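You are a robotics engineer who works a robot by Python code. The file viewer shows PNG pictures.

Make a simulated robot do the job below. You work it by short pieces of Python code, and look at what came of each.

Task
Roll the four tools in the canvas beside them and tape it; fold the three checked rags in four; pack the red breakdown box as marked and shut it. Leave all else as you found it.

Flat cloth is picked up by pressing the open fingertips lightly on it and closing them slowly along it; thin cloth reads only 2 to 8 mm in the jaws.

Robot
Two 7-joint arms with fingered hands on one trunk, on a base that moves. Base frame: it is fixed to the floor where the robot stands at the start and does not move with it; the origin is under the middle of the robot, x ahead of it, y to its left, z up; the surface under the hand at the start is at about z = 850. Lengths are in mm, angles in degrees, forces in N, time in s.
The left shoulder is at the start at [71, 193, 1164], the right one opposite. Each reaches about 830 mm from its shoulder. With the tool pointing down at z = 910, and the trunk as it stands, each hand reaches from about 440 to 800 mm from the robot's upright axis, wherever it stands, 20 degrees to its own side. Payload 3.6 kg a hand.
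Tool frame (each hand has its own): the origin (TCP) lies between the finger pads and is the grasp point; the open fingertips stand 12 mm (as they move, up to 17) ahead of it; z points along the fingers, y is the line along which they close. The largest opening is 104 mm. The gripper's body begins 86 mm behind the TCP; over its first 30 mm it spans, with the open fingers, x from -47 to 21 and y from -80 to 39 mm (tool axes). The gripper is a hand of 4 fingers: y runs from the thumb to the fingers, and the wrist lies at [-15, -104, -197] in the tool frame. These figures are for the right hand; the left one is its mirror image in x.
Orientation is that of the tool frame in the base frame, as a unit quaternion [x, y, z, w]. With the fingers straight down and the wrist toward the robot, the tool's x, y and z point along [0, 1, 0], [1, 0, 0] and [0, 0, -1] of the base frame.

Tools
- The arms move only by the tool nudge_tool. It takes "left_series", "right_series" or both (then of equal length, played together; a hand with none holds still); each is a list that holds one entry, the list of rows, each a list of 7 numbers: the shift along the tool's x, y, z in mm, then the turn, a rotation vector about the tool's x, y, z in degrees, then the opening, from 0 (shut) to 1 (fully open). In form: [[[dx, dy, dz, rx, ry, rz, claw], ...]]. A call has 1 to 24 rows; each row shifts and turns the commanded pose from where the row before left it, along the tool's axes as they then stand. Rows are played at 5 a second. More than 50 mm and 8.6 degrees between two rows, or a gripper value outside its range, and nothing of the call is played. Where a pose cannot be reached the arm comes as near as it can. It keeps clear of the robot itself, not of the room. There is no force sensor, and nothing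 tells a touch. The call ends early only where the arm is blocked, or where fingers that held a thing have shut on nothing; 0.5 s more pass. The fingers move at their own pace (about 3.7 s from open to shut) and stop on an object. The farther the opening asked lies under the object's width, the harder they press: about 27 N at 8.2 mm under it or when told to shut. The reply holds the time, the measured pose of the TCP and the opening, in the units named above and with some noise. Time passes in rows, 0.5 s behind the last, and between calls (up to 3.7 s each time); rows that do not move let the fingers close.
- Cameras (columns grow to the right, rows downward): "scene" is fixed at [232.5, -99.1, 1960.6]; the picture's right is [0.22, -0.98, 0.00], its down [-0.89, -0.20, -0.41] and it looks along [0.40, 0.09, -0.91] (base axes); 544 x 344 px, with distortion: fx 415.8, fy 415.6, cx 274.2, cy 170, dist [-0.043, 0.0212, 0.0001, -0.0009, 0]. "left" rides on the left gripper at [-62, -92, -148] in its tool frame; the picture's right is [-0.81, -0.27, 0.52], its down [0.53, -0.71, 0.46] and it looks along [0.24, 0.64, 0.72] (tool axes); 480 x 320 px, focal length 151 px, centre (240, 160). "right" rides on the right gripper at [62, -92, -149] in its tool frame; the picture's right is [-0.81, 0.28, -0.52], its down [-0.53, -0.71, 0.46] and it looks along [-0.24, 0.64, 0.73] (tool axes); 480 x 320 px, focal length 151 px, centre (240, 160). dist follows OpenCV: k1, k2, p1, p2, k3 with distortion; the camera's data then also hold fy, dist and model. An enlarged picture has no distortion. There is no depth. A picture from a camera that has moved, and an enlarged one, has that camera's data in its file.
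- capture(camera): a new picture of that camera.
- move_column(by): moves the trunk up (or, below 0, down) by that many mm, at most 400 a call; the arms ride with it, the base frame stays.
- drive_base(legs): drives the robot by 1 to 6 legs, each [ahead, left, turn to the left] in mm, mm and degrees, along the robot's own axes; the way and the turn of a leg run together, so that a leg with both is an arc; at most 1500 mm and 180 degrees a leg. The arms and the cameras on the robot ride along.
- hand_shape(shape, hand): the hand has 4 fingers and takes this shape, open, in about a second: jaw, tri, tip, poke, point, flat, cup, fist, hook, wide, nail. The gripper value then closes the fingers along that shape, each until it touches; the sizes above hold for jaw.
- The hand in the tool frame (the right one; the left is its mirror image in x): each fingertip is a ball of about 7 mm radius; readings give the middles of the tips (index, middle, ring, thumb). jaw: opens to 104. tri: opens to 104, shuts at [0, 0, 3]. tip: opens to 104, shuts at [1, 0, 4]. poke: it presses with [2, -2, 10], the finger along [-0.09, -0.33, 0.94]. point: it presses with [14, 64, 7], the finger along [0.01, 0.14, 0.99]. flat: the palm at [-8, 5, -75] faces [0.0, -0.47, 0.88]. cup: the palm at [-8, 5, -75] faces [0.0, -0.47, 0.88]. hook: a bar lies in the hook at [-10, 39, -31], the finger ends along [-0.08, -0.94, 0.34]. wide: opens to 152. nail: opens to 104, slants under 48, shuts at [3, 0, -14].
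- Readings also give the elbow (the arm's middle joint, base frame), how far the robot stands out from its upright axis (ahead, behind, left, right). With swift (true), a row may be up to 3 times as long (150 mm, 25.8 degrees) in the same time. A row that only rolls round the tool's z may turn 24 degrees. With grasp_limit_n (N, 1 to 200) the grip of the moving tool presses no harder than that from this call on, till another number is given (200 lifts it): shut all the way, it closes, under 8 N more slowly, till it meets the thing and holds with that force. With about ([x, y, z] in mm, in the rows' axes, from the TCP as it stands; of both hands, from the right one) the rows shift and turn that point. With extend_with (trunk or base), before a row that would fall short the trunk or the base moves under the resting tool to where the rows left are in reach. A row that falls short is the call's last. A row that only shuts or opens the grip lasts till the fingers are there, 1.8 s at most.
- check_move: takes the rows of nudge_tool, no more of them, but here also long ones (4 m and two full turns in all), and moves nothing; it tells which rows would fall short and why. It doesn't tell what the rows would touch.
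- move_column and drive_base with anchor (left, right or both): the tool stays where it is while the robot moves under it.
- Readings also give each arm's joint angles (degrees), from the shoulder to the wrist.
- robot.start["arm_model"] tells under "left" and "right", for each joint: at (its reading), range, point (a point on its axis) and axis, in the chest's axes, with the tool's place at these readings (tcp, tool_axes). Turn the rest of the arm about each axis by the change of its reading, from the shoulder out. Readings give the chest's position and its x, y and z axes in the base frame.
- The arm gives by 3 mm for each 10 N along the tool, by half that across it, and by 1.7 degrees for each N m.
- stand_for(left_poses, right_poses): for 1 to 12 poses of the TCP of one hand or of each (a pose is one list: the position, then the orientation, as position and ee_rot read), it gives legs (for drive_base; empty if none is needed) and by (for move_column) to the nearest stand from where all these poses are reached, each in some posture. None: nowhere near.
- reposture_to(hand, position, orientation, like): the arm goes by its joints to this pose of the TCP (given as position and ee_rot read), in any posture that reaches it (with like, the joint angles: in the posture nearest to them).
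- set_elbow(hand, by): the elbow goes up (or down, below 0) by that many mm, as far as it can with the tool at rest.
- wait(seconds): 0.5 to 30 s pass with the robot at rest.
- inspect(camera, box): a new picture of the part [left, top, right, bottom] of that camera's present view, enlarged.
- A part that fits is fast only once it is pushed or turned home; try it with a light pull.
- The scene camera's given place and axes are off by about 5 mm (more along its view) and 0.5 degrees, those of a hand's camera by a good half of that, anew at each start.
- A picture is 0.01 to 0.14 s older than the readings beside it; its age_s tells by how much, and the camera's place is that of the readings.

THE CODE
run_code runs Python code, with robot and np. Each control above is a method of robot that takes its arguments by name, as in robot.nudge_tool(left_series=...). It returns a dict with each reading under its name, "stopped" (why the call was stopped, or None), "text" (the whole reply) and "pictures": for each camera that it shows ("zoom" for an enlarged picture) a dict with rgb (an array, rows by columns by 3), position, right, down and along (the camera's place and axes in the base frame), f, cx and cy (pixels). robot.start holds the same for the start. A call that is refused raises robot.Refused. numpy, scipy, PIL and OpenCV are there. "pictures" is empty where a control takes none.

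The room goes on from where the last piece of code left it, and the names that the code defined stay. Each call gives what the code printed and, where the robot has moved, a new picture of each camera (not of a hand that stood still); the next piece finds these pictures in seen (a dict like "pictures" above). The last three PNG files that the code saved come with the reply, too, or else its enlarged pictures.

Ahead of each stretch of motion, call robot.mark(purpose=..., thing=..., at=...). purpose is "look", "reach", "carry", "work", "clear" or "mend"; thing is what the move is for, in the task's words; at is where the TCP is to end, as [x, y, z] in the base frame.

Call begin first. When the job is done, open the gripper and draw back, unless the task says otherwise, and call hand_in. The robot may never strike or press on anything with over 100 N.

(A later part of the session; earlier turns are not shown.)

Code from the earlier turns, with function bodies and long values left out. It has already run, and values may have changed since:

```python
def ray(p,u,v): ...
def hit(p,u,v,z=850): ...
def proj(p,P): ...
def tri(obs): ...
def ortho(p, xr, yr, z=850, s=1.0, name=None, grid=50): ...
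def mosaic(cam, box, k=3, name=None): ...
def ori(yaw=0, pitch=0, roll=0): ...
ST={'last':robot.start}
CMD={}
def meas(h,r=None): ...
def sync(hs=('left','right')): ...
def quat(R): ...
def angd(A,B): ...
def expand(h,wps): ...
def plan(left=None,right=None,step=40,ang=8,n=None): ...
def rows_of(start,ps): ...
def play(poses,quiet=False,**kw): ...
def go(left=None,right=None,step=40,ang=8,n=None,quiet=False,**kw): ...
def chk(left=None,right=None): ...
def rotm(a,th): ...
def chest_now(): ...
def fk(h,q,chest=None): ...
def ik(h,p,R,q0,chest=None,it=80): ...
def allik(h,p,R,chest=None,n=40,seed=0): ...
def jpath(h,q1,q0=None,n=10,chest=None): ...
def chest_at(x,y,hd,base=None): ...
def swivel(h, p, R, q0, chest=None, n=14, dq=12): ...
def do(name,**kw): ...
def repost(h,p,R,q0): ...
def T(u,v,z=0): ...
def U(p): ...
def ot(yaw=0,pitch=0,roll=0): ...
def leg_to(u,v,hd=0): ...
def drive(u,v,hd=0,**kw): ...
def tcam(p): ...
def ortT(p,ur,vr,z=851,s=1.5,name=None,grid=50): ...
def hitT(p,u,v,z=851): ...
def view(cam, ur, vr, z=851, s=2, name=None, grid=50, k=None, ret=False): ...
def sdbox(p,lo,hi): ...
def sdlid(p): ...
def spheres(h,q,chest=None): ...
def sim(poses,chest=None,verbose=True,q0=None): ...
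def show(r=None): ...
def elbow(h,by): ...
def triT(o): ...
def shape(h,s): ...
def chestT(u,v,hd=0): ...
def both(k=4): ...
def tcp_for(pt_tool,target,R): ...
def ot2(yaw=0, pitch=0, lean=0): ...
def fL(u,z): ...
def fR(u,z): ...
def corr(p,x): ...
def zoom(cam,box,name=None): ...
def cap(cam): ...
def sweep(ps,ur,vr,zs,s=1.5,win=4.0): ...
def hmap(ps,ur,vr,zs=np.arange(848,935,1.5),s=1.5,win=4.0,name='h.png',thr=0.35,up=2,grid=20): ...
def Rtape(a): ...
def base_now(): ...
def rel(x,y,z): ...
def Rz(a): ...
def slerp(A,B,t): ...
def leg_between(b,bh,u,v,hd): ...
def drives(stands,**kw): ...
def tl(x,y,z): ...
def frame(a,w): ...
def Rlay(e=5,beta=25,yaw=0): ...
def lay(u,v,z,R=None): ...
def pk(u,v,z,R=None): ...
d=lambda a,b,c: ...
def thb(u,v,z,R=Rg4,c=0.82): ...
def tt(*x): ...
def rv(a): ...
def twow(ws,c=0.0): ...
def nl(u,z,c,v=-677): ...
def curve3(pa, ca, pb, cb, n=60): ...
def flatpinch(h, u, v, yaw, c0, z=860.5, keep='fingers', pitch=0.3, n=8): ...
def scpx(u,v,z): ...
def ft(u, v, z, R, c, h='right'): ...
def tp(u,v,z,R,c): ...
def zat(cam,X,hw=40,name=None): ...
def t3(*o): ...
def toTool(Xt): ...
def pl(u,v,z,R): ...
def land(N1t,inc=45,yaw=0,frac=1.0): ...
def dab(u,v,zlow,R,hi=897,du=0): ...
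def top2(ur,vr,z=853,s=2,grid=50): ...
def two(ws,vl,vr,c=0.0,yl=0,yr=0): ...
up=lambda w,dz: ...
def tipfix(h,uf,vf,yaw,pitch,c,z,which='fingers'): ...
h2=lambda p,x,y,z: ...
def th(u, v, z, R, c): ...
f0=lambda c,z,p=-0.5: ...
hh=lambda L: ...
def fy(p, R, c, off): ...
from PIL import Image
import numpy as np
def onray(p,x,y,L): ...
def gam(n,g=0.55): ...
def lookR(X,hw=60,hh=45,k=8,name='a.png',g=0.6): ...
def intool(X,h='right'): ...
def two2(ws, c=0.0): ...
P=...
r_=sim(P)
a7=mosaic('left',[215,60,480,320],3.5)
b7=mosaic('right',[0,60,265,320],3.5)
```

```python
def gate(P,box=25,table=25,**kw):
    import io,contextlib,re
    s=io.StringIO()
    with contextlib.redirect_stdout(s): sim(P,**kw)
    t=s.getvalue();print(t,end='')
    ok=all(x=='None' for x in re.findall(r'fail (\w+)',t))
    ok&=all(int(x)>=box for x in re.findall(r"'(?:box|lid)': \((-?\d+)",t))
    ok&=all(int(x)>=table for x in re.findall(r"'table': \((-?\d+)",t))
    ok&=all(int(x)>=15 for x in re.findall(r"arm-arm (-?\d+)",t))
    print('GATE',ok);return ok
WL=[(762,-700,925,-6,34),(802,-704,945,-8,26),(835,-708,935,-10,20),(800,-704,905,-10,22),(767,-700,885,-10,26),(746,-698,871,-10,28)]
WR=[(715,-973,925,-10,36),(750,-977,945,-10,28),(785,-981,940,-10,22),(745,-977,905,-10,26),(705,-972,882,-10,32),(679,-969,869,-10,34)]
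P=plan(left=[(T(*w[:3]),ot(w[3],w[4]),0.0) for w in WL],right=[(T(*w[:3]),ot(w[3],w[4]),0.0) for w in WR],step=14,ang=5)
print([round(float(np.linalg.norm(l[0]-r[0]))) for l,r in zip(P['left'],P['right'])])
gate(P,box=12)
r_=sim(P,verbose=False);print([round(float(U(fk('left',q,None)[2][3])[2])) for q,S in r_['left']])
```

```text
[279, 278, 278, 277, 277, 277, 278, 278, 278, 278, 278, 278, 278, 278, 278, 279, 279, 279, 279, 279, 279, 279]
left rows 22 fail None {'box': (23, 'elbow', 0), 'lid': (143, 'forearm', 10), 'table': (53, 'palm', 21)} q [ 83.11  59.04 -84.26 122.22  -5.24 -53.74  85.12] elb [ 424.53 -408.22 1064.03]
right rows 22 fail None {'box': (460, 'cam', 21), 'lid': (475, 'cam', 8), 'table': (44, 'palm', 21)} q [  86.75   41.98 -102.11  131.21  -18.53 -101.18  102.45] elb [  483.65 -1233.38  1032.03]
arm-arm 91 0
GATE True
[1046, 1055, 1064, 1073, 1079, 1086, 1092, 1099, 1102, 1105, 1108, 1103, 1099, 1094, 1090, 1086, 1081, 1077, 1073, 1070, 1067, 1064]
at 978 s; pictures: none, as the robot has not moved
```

```python
robot.mark(purpose='mend',thing='blue checked rag',at=[float(x) for x in T(679,-969,869)])
play(P)
ms=view('scene',(640,900),(-900,-640),858,4,'a.png',grid=20)
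mr=view('right',(620,880),(-1060,-700),856,2.5,'b.png',grid=20)
a7=mosaic('left',[215,60,480,320],3.5);b7=mosaic('right',[0,60,265,320],3.5)
Image.fromarray(np.concatenate([a7['rgb'],b7['rgb']],1)).save('c.png')
```

```text
left uv [ 743.91 -699.2   871.5 ] err [-2.09 -1.2   0.5 ] 0.3 w 0.0 q [ 84  59 -85 123  -6 -54  86] elb [ 424.75 -408.1  1064.  ]
right uv [ 677.97 -969.38  869.4 ] err [-1.03 -0.38  0.4 ] 0.5 w 0.0 q [  87   42 -102  131  -19 -102  102] elb [  484.03 -1233.25  1031.  ]
t 982.6 base [ 200.93 -857.49] 0.2 chest [ 254.28 -853.82 1176.9 ] stopped None
at 983 s; pictures: scene, right, left, a.png, b.png, c.png
```

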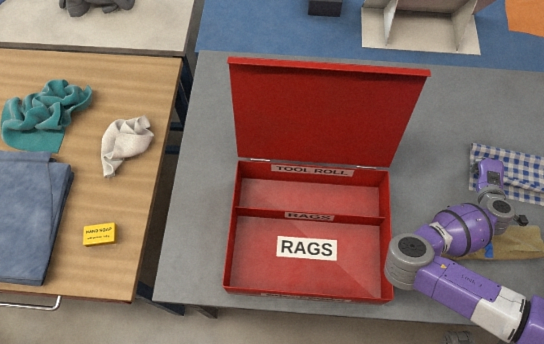

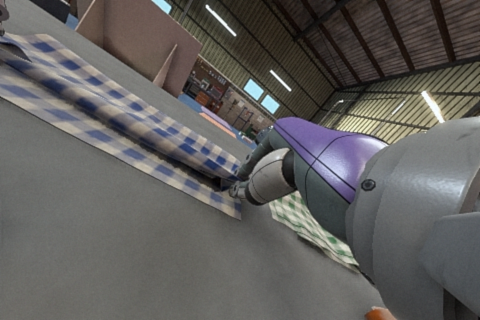

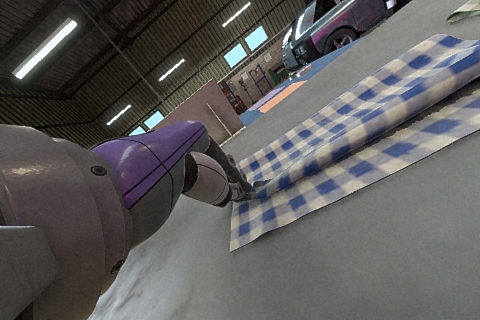

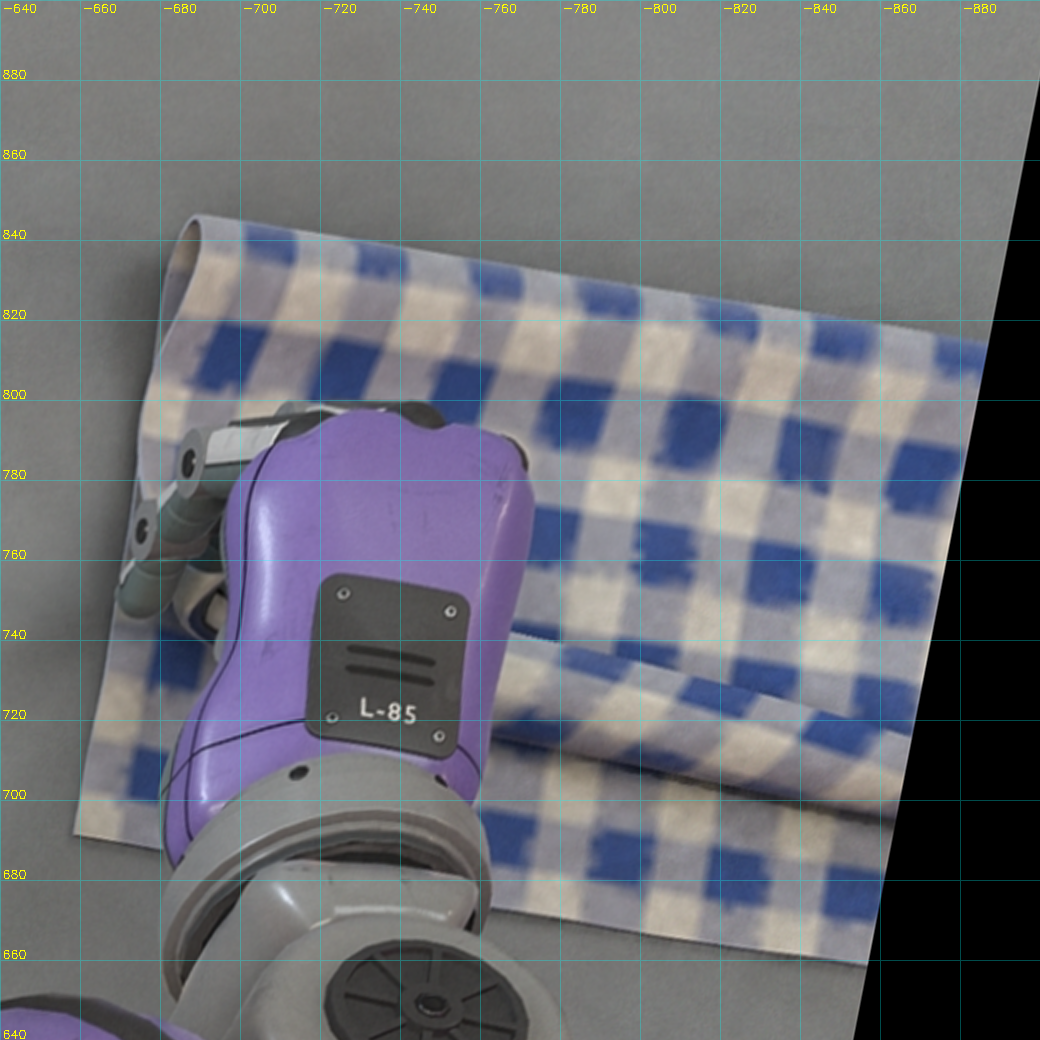

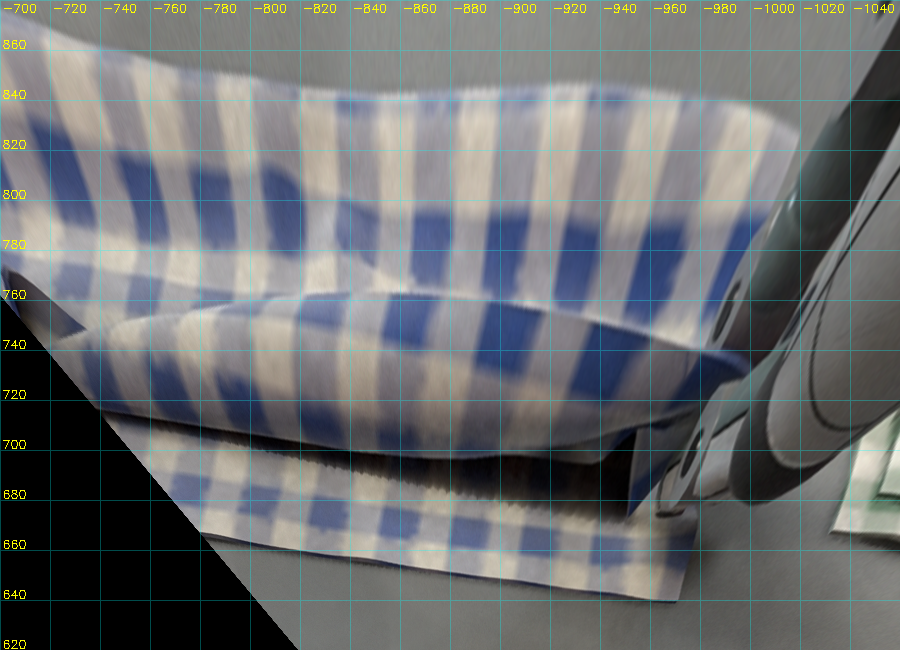

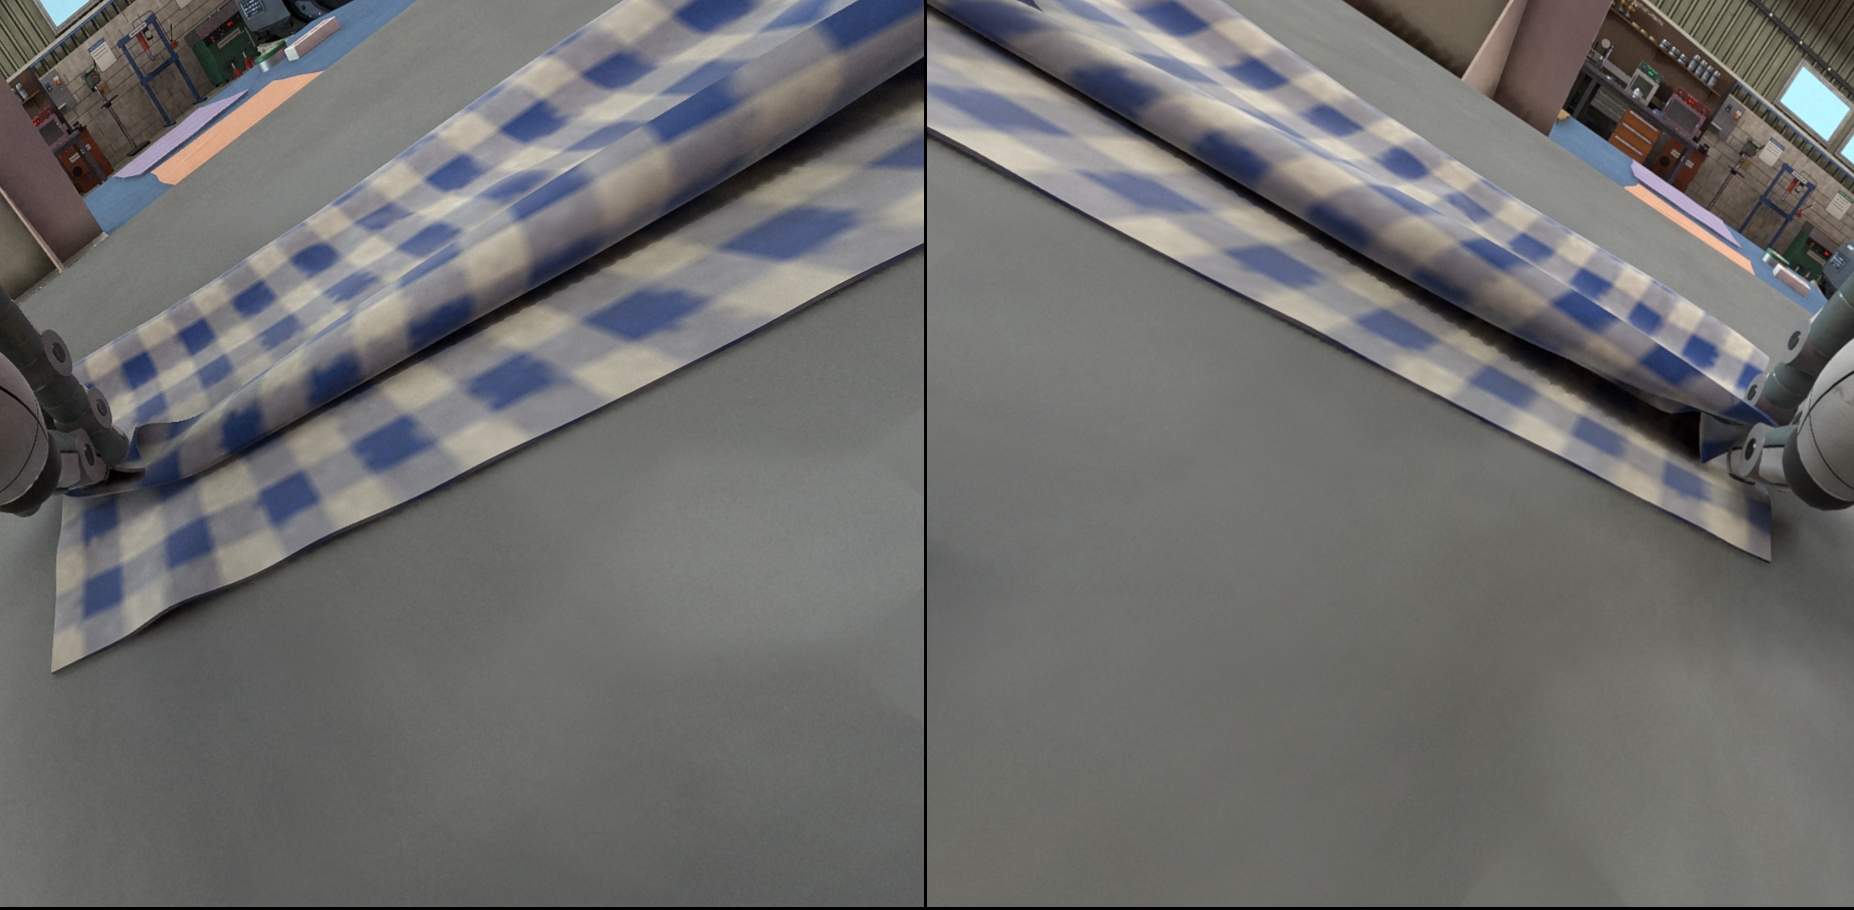

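```python
robot.mark(purpose='work',thing='blue checked rag',at=[float(x) for x in T(655,-966,868)])
def Fof(h):
    p,R,c=CMD[h];sx=1 if h=='right' else -1
    return U(p+R@np.array([-2.5*sx,7+52*c,3.5]))
FL,FR=Fof('left'),Fof('right');print(FL,FR)
P=plan(left=[ft(FL[0],FL[1],FL[2]+1,ot(-10,20),0.15,'left'),ft(FL[0],FL[1],FL[2]-1,ot(-10,4),0.45,'left')],
       right=[ft(FR[0],FR[1],FR[2]+2,ot(-10,23),0.15),ft(FR[0],FR[1],FR[2],ot(-10,4),0.45)],n=[4,6])
if gate(P): play(P)
ms=view('scene',(640,900),(-900,-640),858,4,'a.png',grid=20)
mr=view('right',(620,880),(-1060,-700),856,2.5,'b.png',grid=20)
a7=mosaic('left',[215,60,480,320],3.5);b7=mosaic('right',[0,60,265,320],3.5)
Image.fromarray(np.concatenate([a7['rgb'],b7['rgb']],1)).save('c.png')
```

```text
[ 754.14 -696.9   871.2 ] [ 686.21 -972.81  870.01]
left rows 10 fail None {'box': (45, 'elbow', 0), 'lid': (164, 'forearm', 9), 'table': (53, 'palm', 0)} q [ 98.62  56.48 -87.46 119.13  37.02 -61.44  64.98] elb [ 456.8  -416.86 1102.84]
right rows 10 fail None {'box': (461, 'cam', 1), 'lid': (481, 'cam', 9), 'table': (49, 'palm', 0)} q [ 93.19  44.81 -86.58 131.8   26.43 -94.96  94.1 ] elb [  492.61 -1245.23  1066.8 ]
arm-arm 116 9
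GATE True
left uv [ 721.88 -695.06  871.6 ] err [-1.72 -1.01  0.03] 0.2 w 45.1 q [ 97  56 -86 120  37 -62  65] elb [ 455.79 -416.84 1098.  ]
right uv [ 655.85 -965.12  872.1 ] err [-0.68 -0.09  0.72] 0.3 w 45.1 q [ 94  45 -87 132  26 -95  94] elb [  493.26 -1245.77  1069.  ]
t 985.0 base [ 200.93 -857.49] 0.2 chest [ 254.38 -853.84 1176.7 ] stopped None
at 985 s; pictures: scene, right, left, a.png, b.png, c.png
```

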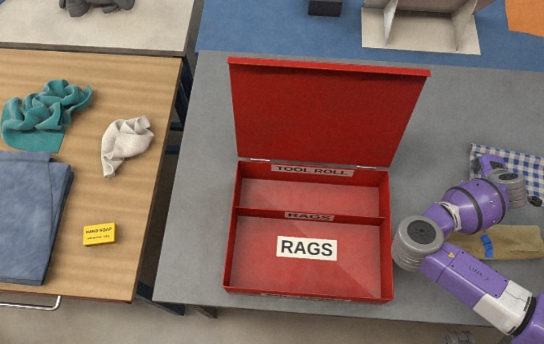

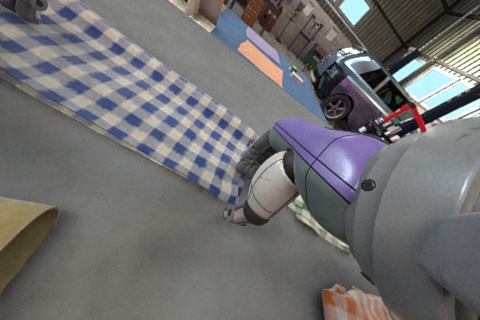

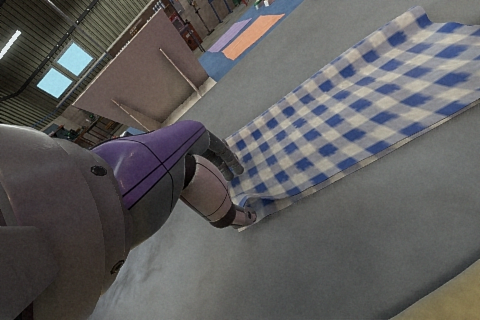

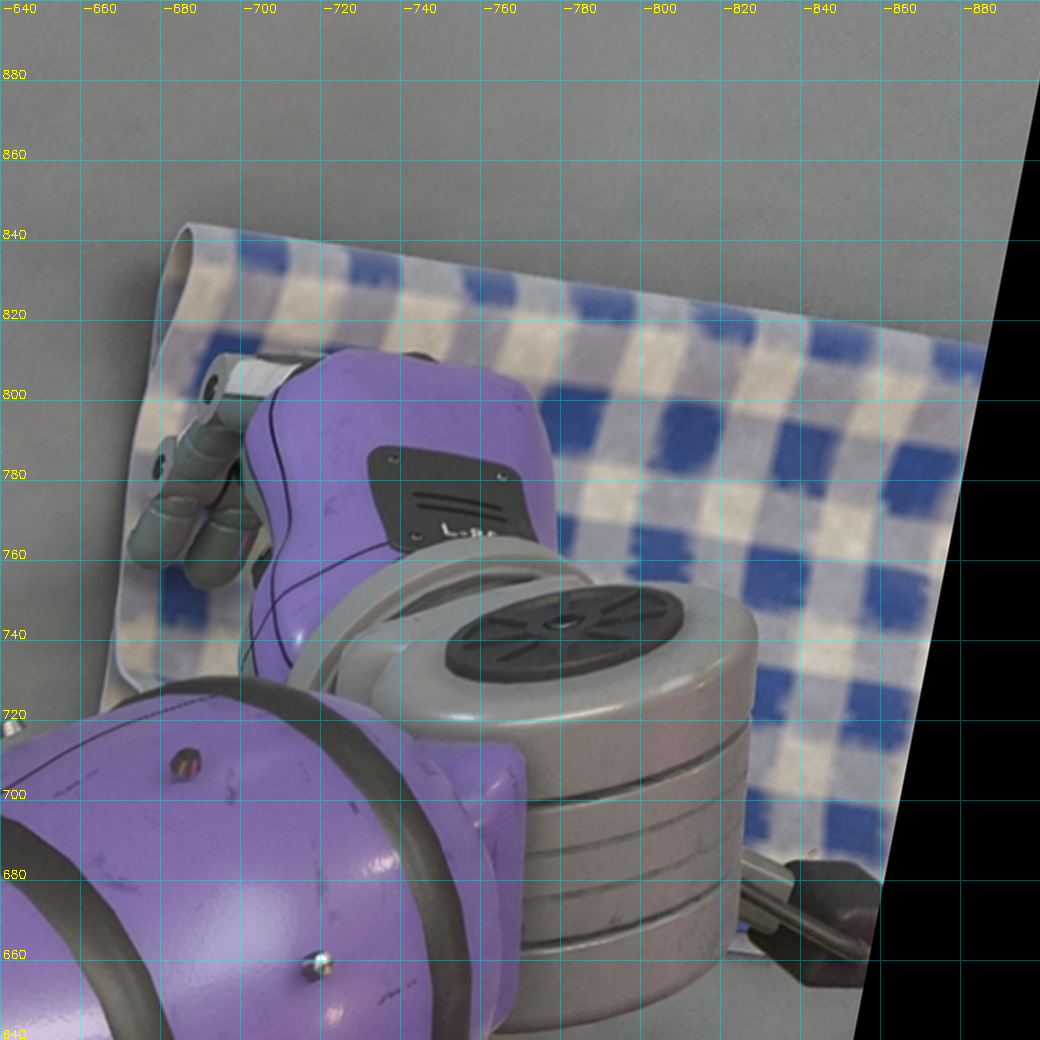

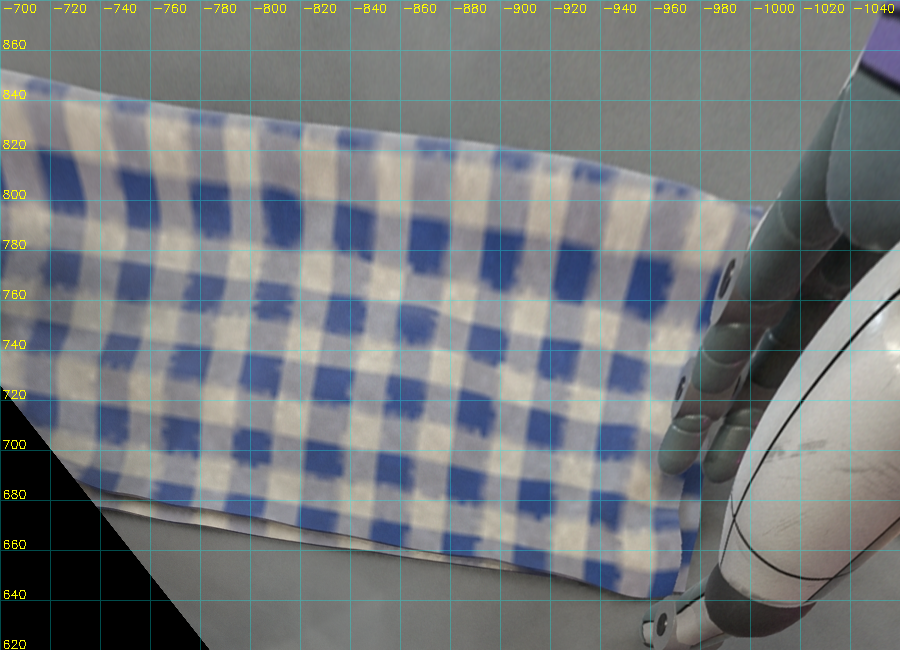

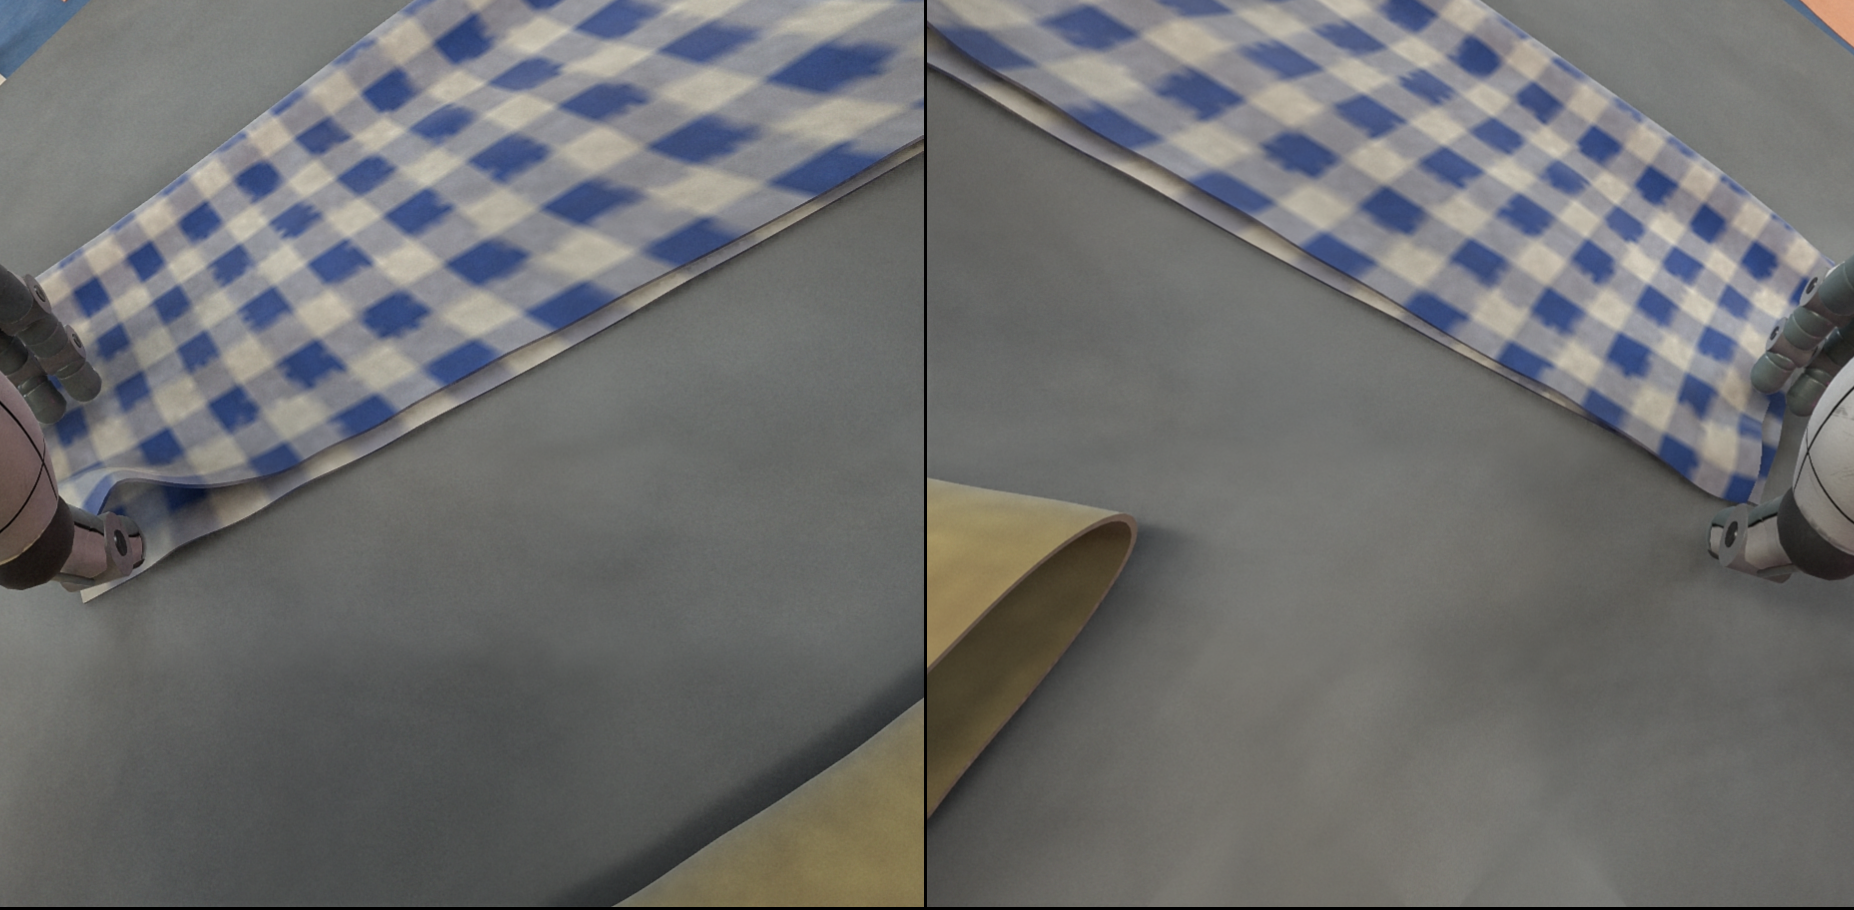

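```python
z1=zat('left',T(705,-690,860),hw=35,name='a.png');gam('a.png',0.7)
z2=mosaic('right',[0,0,120,100],8,'b.png');gam('b.png',0.7)
```

```text
at 985 s; pictures: a.png, b.png
```

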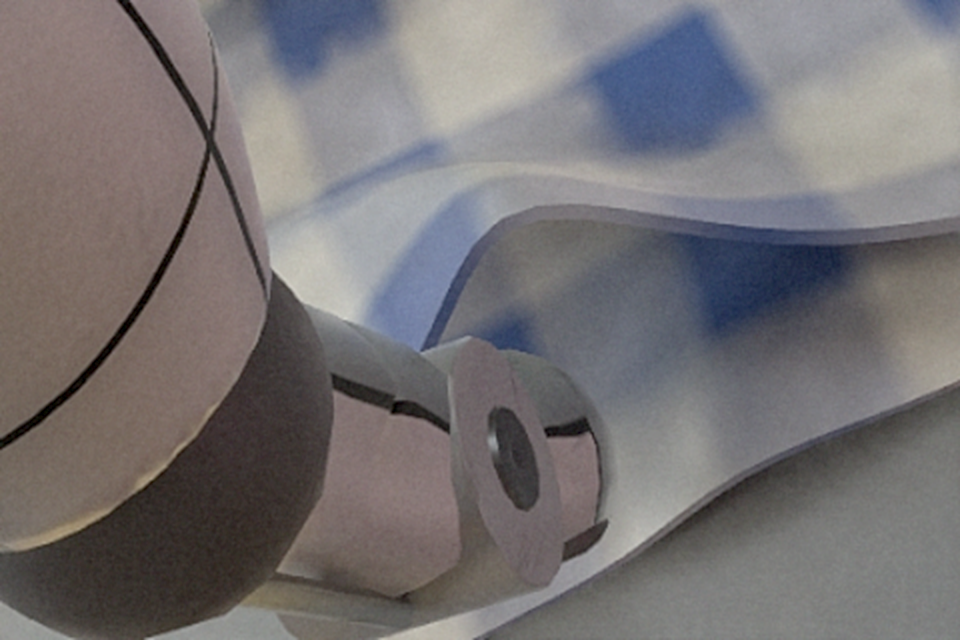

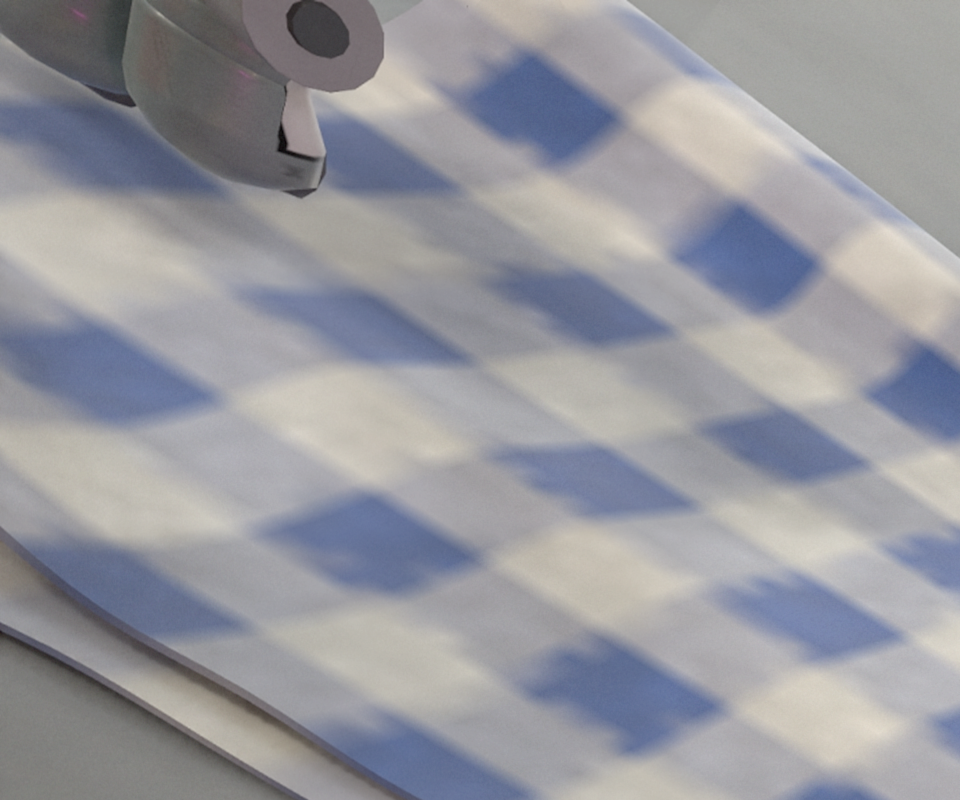

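```python
robot.mark(purpose='reach',thing='blue checked rag',at=[float(x) for x in T(739,-828,858.6)])
wo,wc=flatpinch('right',739,-828,81.5,0.46,z=858.6,keep='mid',pitch=0.0)
P=plan(left=[(T(708,-690,900),ot(-12,6),0.45),(T(690,-640,970),ot(-30,12),0.4),(T(690,-610,1000),ot(-42,14),0.35),(T(690,-610,1000),ot(-42,14),0.35)],
       right=[(T(660,-962,900),ot(0,4),0.46),(T(700,-900,925),ot(40,2),0.46),(T(735,-835,900),ot(78,0),0.46),(wo[0]+np.array([0,0,14]),wo[1],0.46)],step=[14,30,30,10],ang=8)
if gate(P): play(P)
ml=view('left',(600,880),(-1040,-620),856,2.5,'a.png',grid=20)
mr=view('right',(640,860),(-940,-640),856,3,'b.png',grid=20)
```

```text
left rows 17 fail None {'box': (80, 'elbow', 0), 'lid': (117, 'flange', 16), 'table': (64, 'palm', 0)} q [109.43  82.88 -80.77 118.74  96.89 -40.39  -9.81] elb [ 338.27 -355.07 1161.62]
right rows 17 fail None {'box': (388, 'palm', 16), 'lid': (387, 'palm', 16), 'table': (55, 'palm', 16)} q [104.17  26.22 -86.58  82.77  96.32 -52.71 -31.66] elb [  557.03 -1157.61  1097.89]
arm-arm 121 0
GATE True
left uv [ 687.95 -610.44  999.9 ] err [-2.05 -0.44 -0.1 ] 0.4 w 36.3 q [108  83 -80 120  96 -40  -9] elb [ 335.81 -354.2  1161.  ]
right uv [ 737.42 -827.68  873.2 ] err [-1.58  0.32  0.6 ] 0.3 w 47.0 q [104  26 -86  83  96 -53 -32] elb [  556.21 -1157.18  1096.  ]
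t 988.9 base [ 200.93 -857.49] 0.2 chest [ 254.28 -853.82 1176.6 ] stopped None
at 989 s; pictures: scene, right, left, a.png, b.png
```

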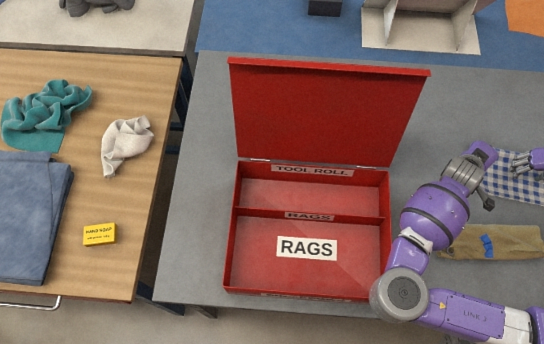

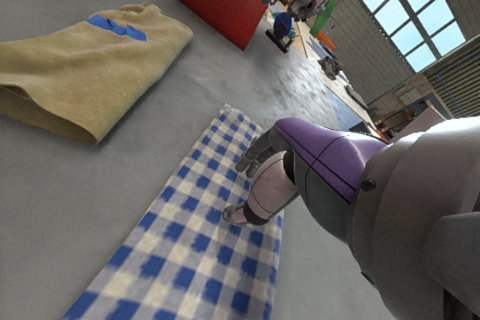

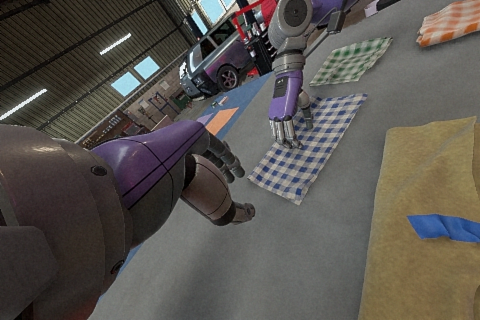

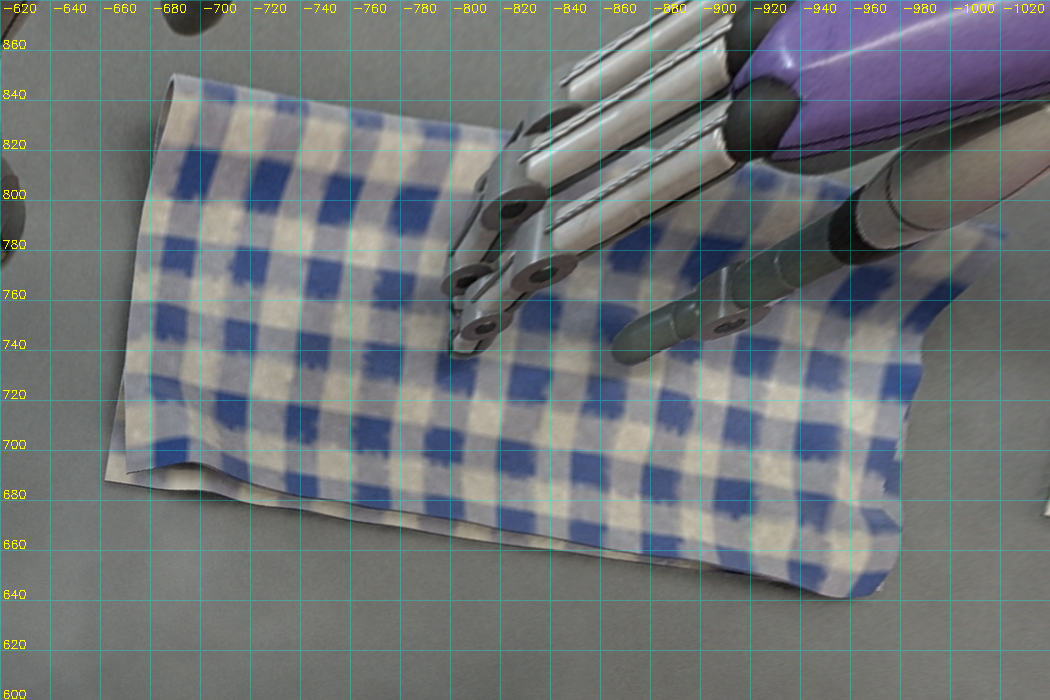

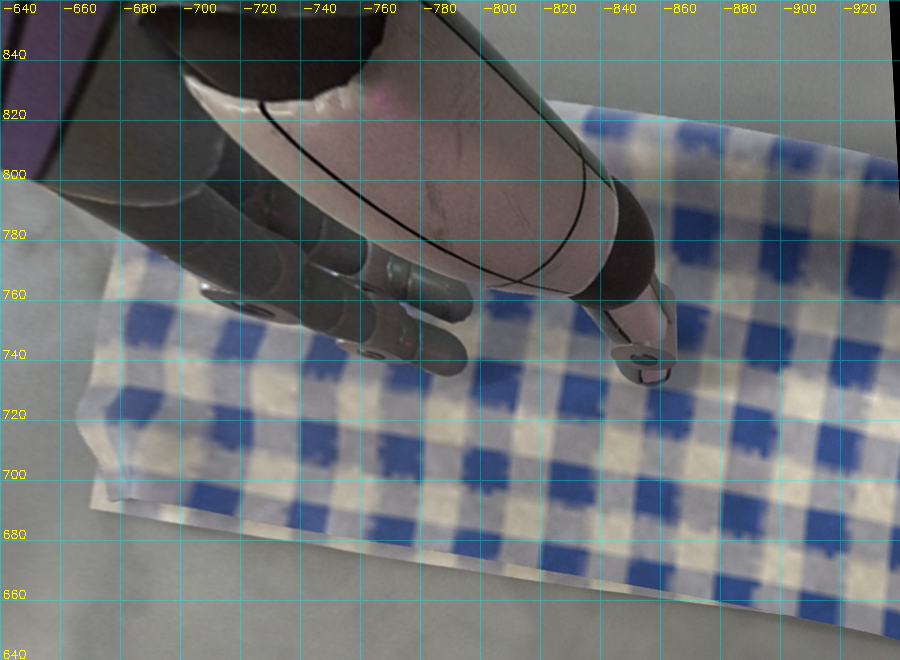

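```python
robot.mark(purpose='work',thing='blue checked rag',at=[float(x) for x in T(739,-829,859)])
wo,wc=flatpinch('right',739,-829,81.5,0.46,z=858.6,keep='mid',pitch=0.0)
wh=((wo[0]+wc[0])/2,wo[1],0.23)
P=plan(right=[wo,wh],n=[3,5])
play(P,grasp_limit_n=18)
ml=view('left',(600,880),(-1040,-620),856,2.5,'a.png',grid=20)
mr=view('right',(640,860),(-940,-640),856,3,'b.png',grid=20)
```

```text
left uv [ 687.54 -610.48 1000.1 ] err [-2.46 -0.48  0.1 ] 0.4 w 36.3 q [108  83 -80 120  96 -40  -9] elb [ 335.81 -354.2  1161.  ]
right uv [ 737.59 -828.61  861.  ] err [-1.41  0.39  2.05] 0.3 w 19.7 q [102  26 -86  82  95 -52 -33] elb [  555.23 -1157.04  1089.  ]
t 991.6 base [ 200.93 -857.49] 0.2 chest [ 253.87 -853.86 1176.6 ] stopped None
at 992 s; pictures: scene, right, a.png, b.png
```

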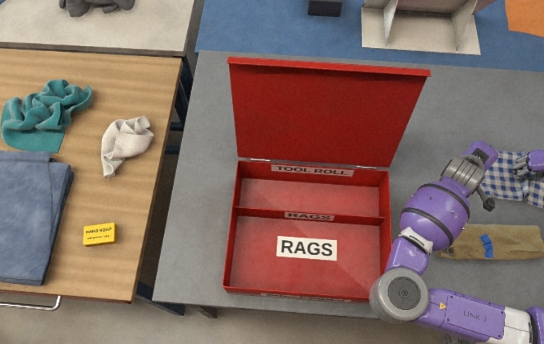

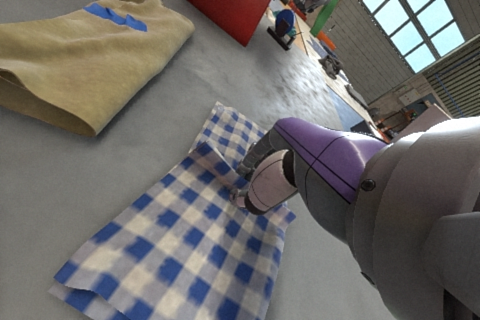

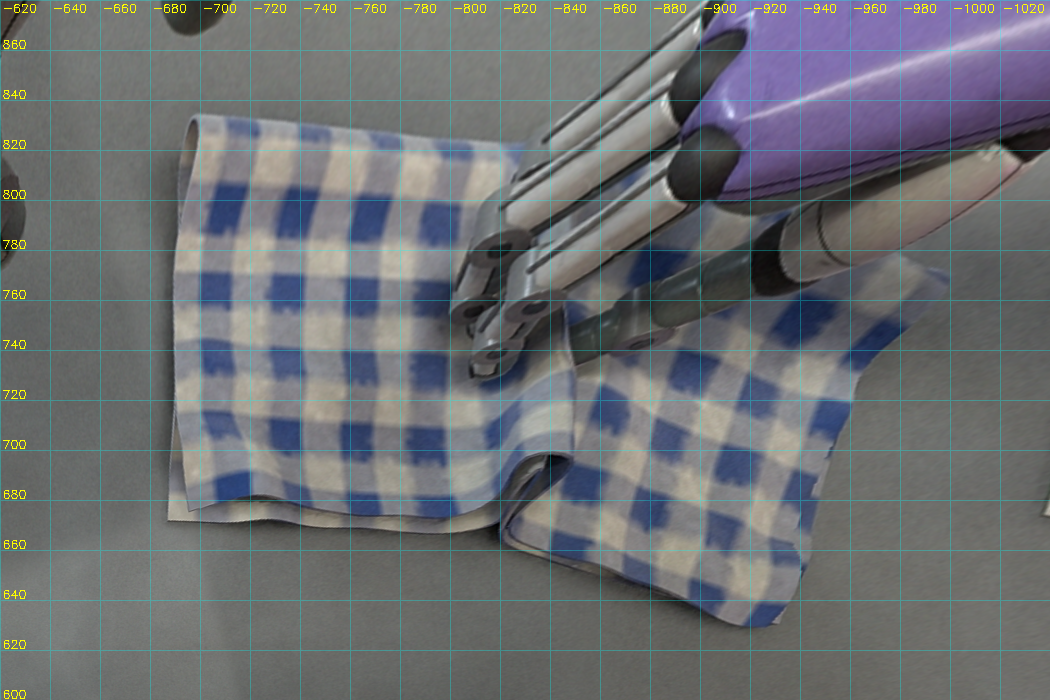

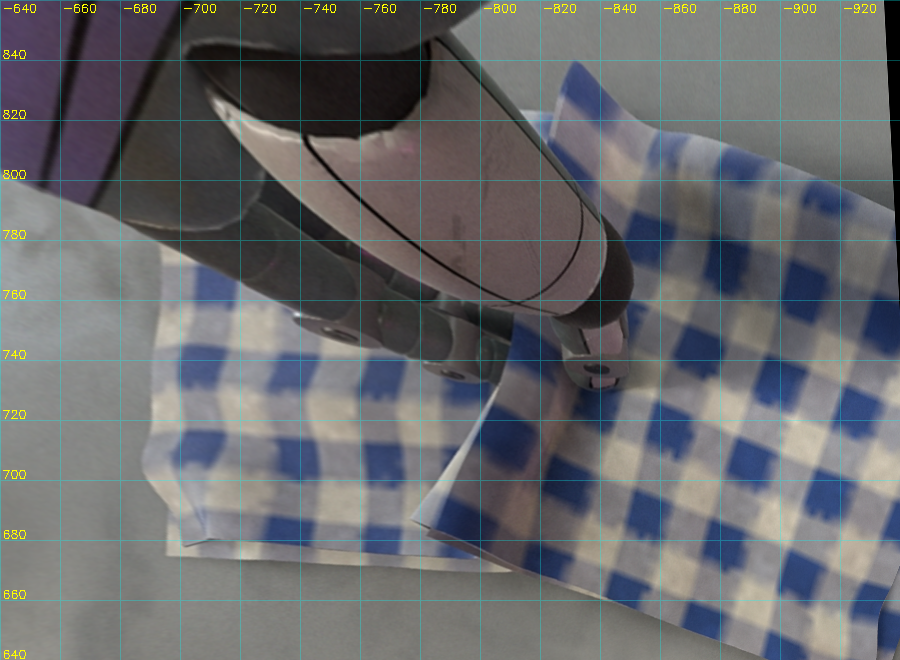

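```python
robot.mark(purpose='work',thing='blue checked rag',at=[float(x) for x in T(739,-829,1035)])
P=plan(right=[wc,wc],n=[5,3]);play(P,quiet=True)
print(ST['last']['right_opening'] if 'right_opening' in ST['last'] else '')
P=plan(right=[(T(739,-829,880),ot(82,0),0.0),(T(739,-829,1035),ot(88,0),0.0)],left=[(T(680,-605,1010),ot(-42,14),0.35),(T(560,-560,1085),ot(-35,22),0.35)],step=[7,18])
if gate(P): play(P)
a=zat('left',T(739,-829,950),hw=75,name='a.png');b=zat('right',T(739,-829,920),hw=90,name='b.png')
```

```text
left rows 12 fail None {'box': (134, 'forearm', 0), 'lid': (118, 'flange', 0), 'table': (187, 'palm', 0)} q [117.9  116.74 -75.16 137.99 117.5  -42.44 -19.06] elb [ 155.72 -370.04 1175.27]
right rows 12 fail None {'box': (388, 'palm', 4), 'lid': (381, 'palm', 11), 'table': (48, 'palm', 0)} q [118.19  24.8  -77.81  80.73 107.88 -70.62 -33.56] elb [  567.48 -1150.8   1173.26]
arm-arm 199 0
GATE True
left uv [ 557.98 -561.05 1085.  ] err [-2.02 -1.05  0.  ] 0.4 w 36.3 q [121 117 -77 139 116 -44 -18] elb [ 154.37 -370.25 1169.  ]
right uv [ 737.43 -828.99 1035.4 ] err [-1.57  0.01  0.4 ] 0.4 w 7.6 q [118  25 -77  82 106 -71 -33] elb [  567.3  -1150.77  1171.  ]
t 997.6 base [ 200.93 -857.49] 0.2 chest [ 254.48 -853.85 1176.9 ] stopped None
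at 999 s; pictures: scene, right, left, a.png, b.png
```

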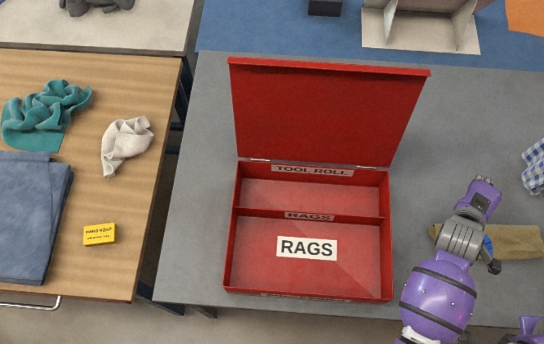

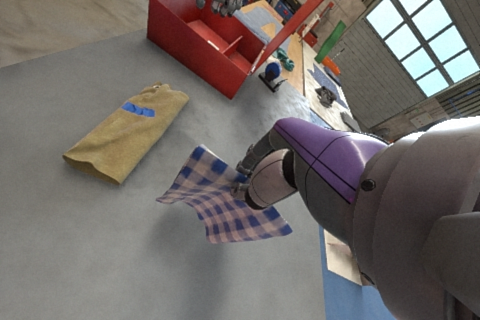

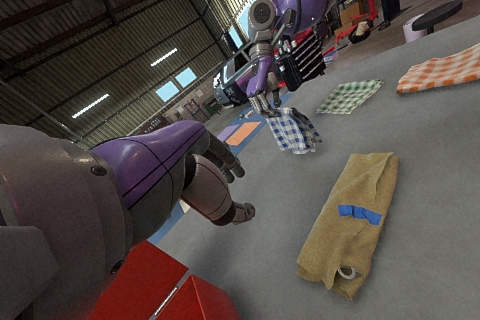

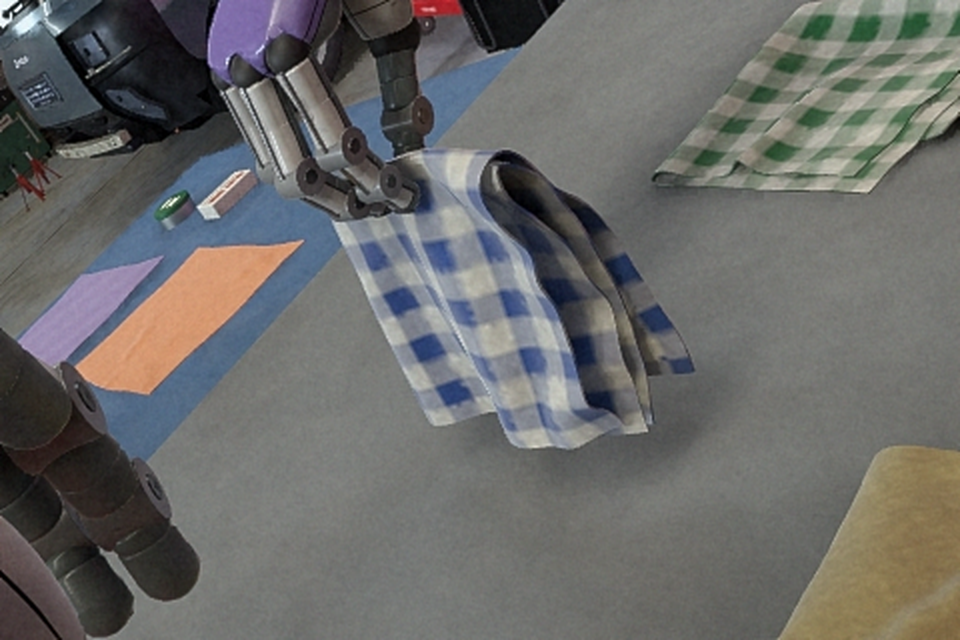

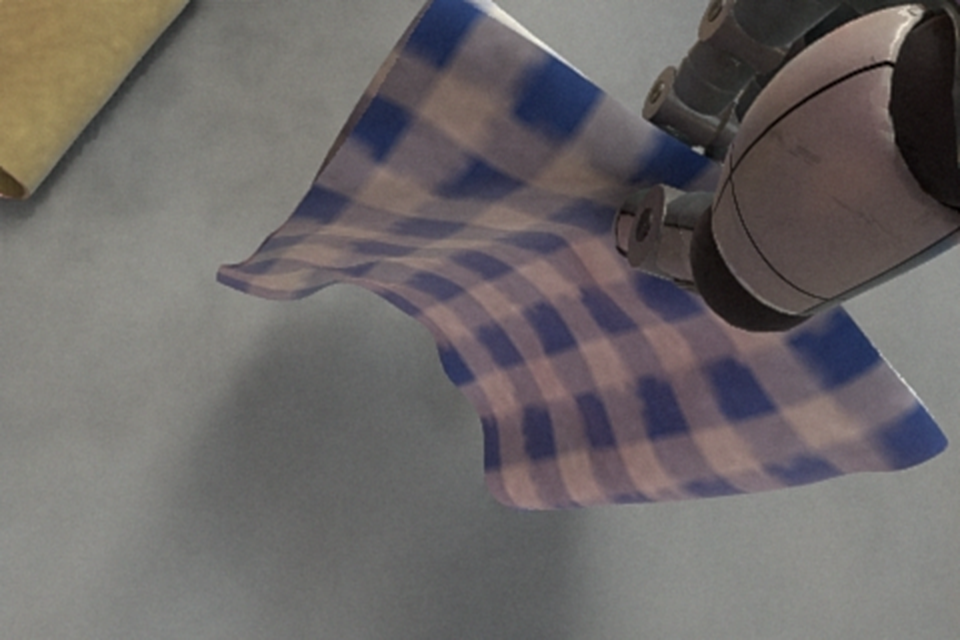

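```python
robot.mark(purpose='work',thing='blue checked rag',at=[float(x) for x in T(745,-645,869)])
R9=ot(90,0)
P=plan(right=[(T(740,-824,1002),R9,0.0),(T(742,-785,978),R9,0.0),(T(744,-722,930),R9,0.0),(T(745,-665,886),R9,0.0),(T(745,-645,869),R9,0.0)],step=14)
if gate(P): play(P)
ml=view('left',(620,880),(-880,-580),858,3,'a.png',grid=20)
b=zat('right',T(745,-700,860),hw=100,name='b.png')
```

```text
right rows 21 fail None {'box': (209, 'palm', 20), 'lid': (208, 'palm', 20), 'table': (51, 'palm', 20)} q [103.91 -10.21 -83.71  43.01  99.38 -57.29 -45.29] elb [ 565.67 -962.   1096.03]
arm-arm 213 20
GATE True
left uv [ 558.19 -560.98 1085.  ] err [-1.81 -0.98  0.  ] 0.3 w 36.3 q [121 117 -77 138 116 -44 -18] elb [ 155.36 -370.4  1168.  ]
right uv [ 742.35 -644.66  869.1 ] err [-2.65  0.34  0.1 ] 0.4 w 7.6 q [104 -10 -83  44  98 -58 -44] elb [ 565.3  -963.36 1095.  ]
t 1003.3 base [ 200.93 -857.49] 0.2 chest [ 254.28 -853.82 1176.6 ] stopped None
at 1003 s; pictures: scene, right, a.png, b.png
```

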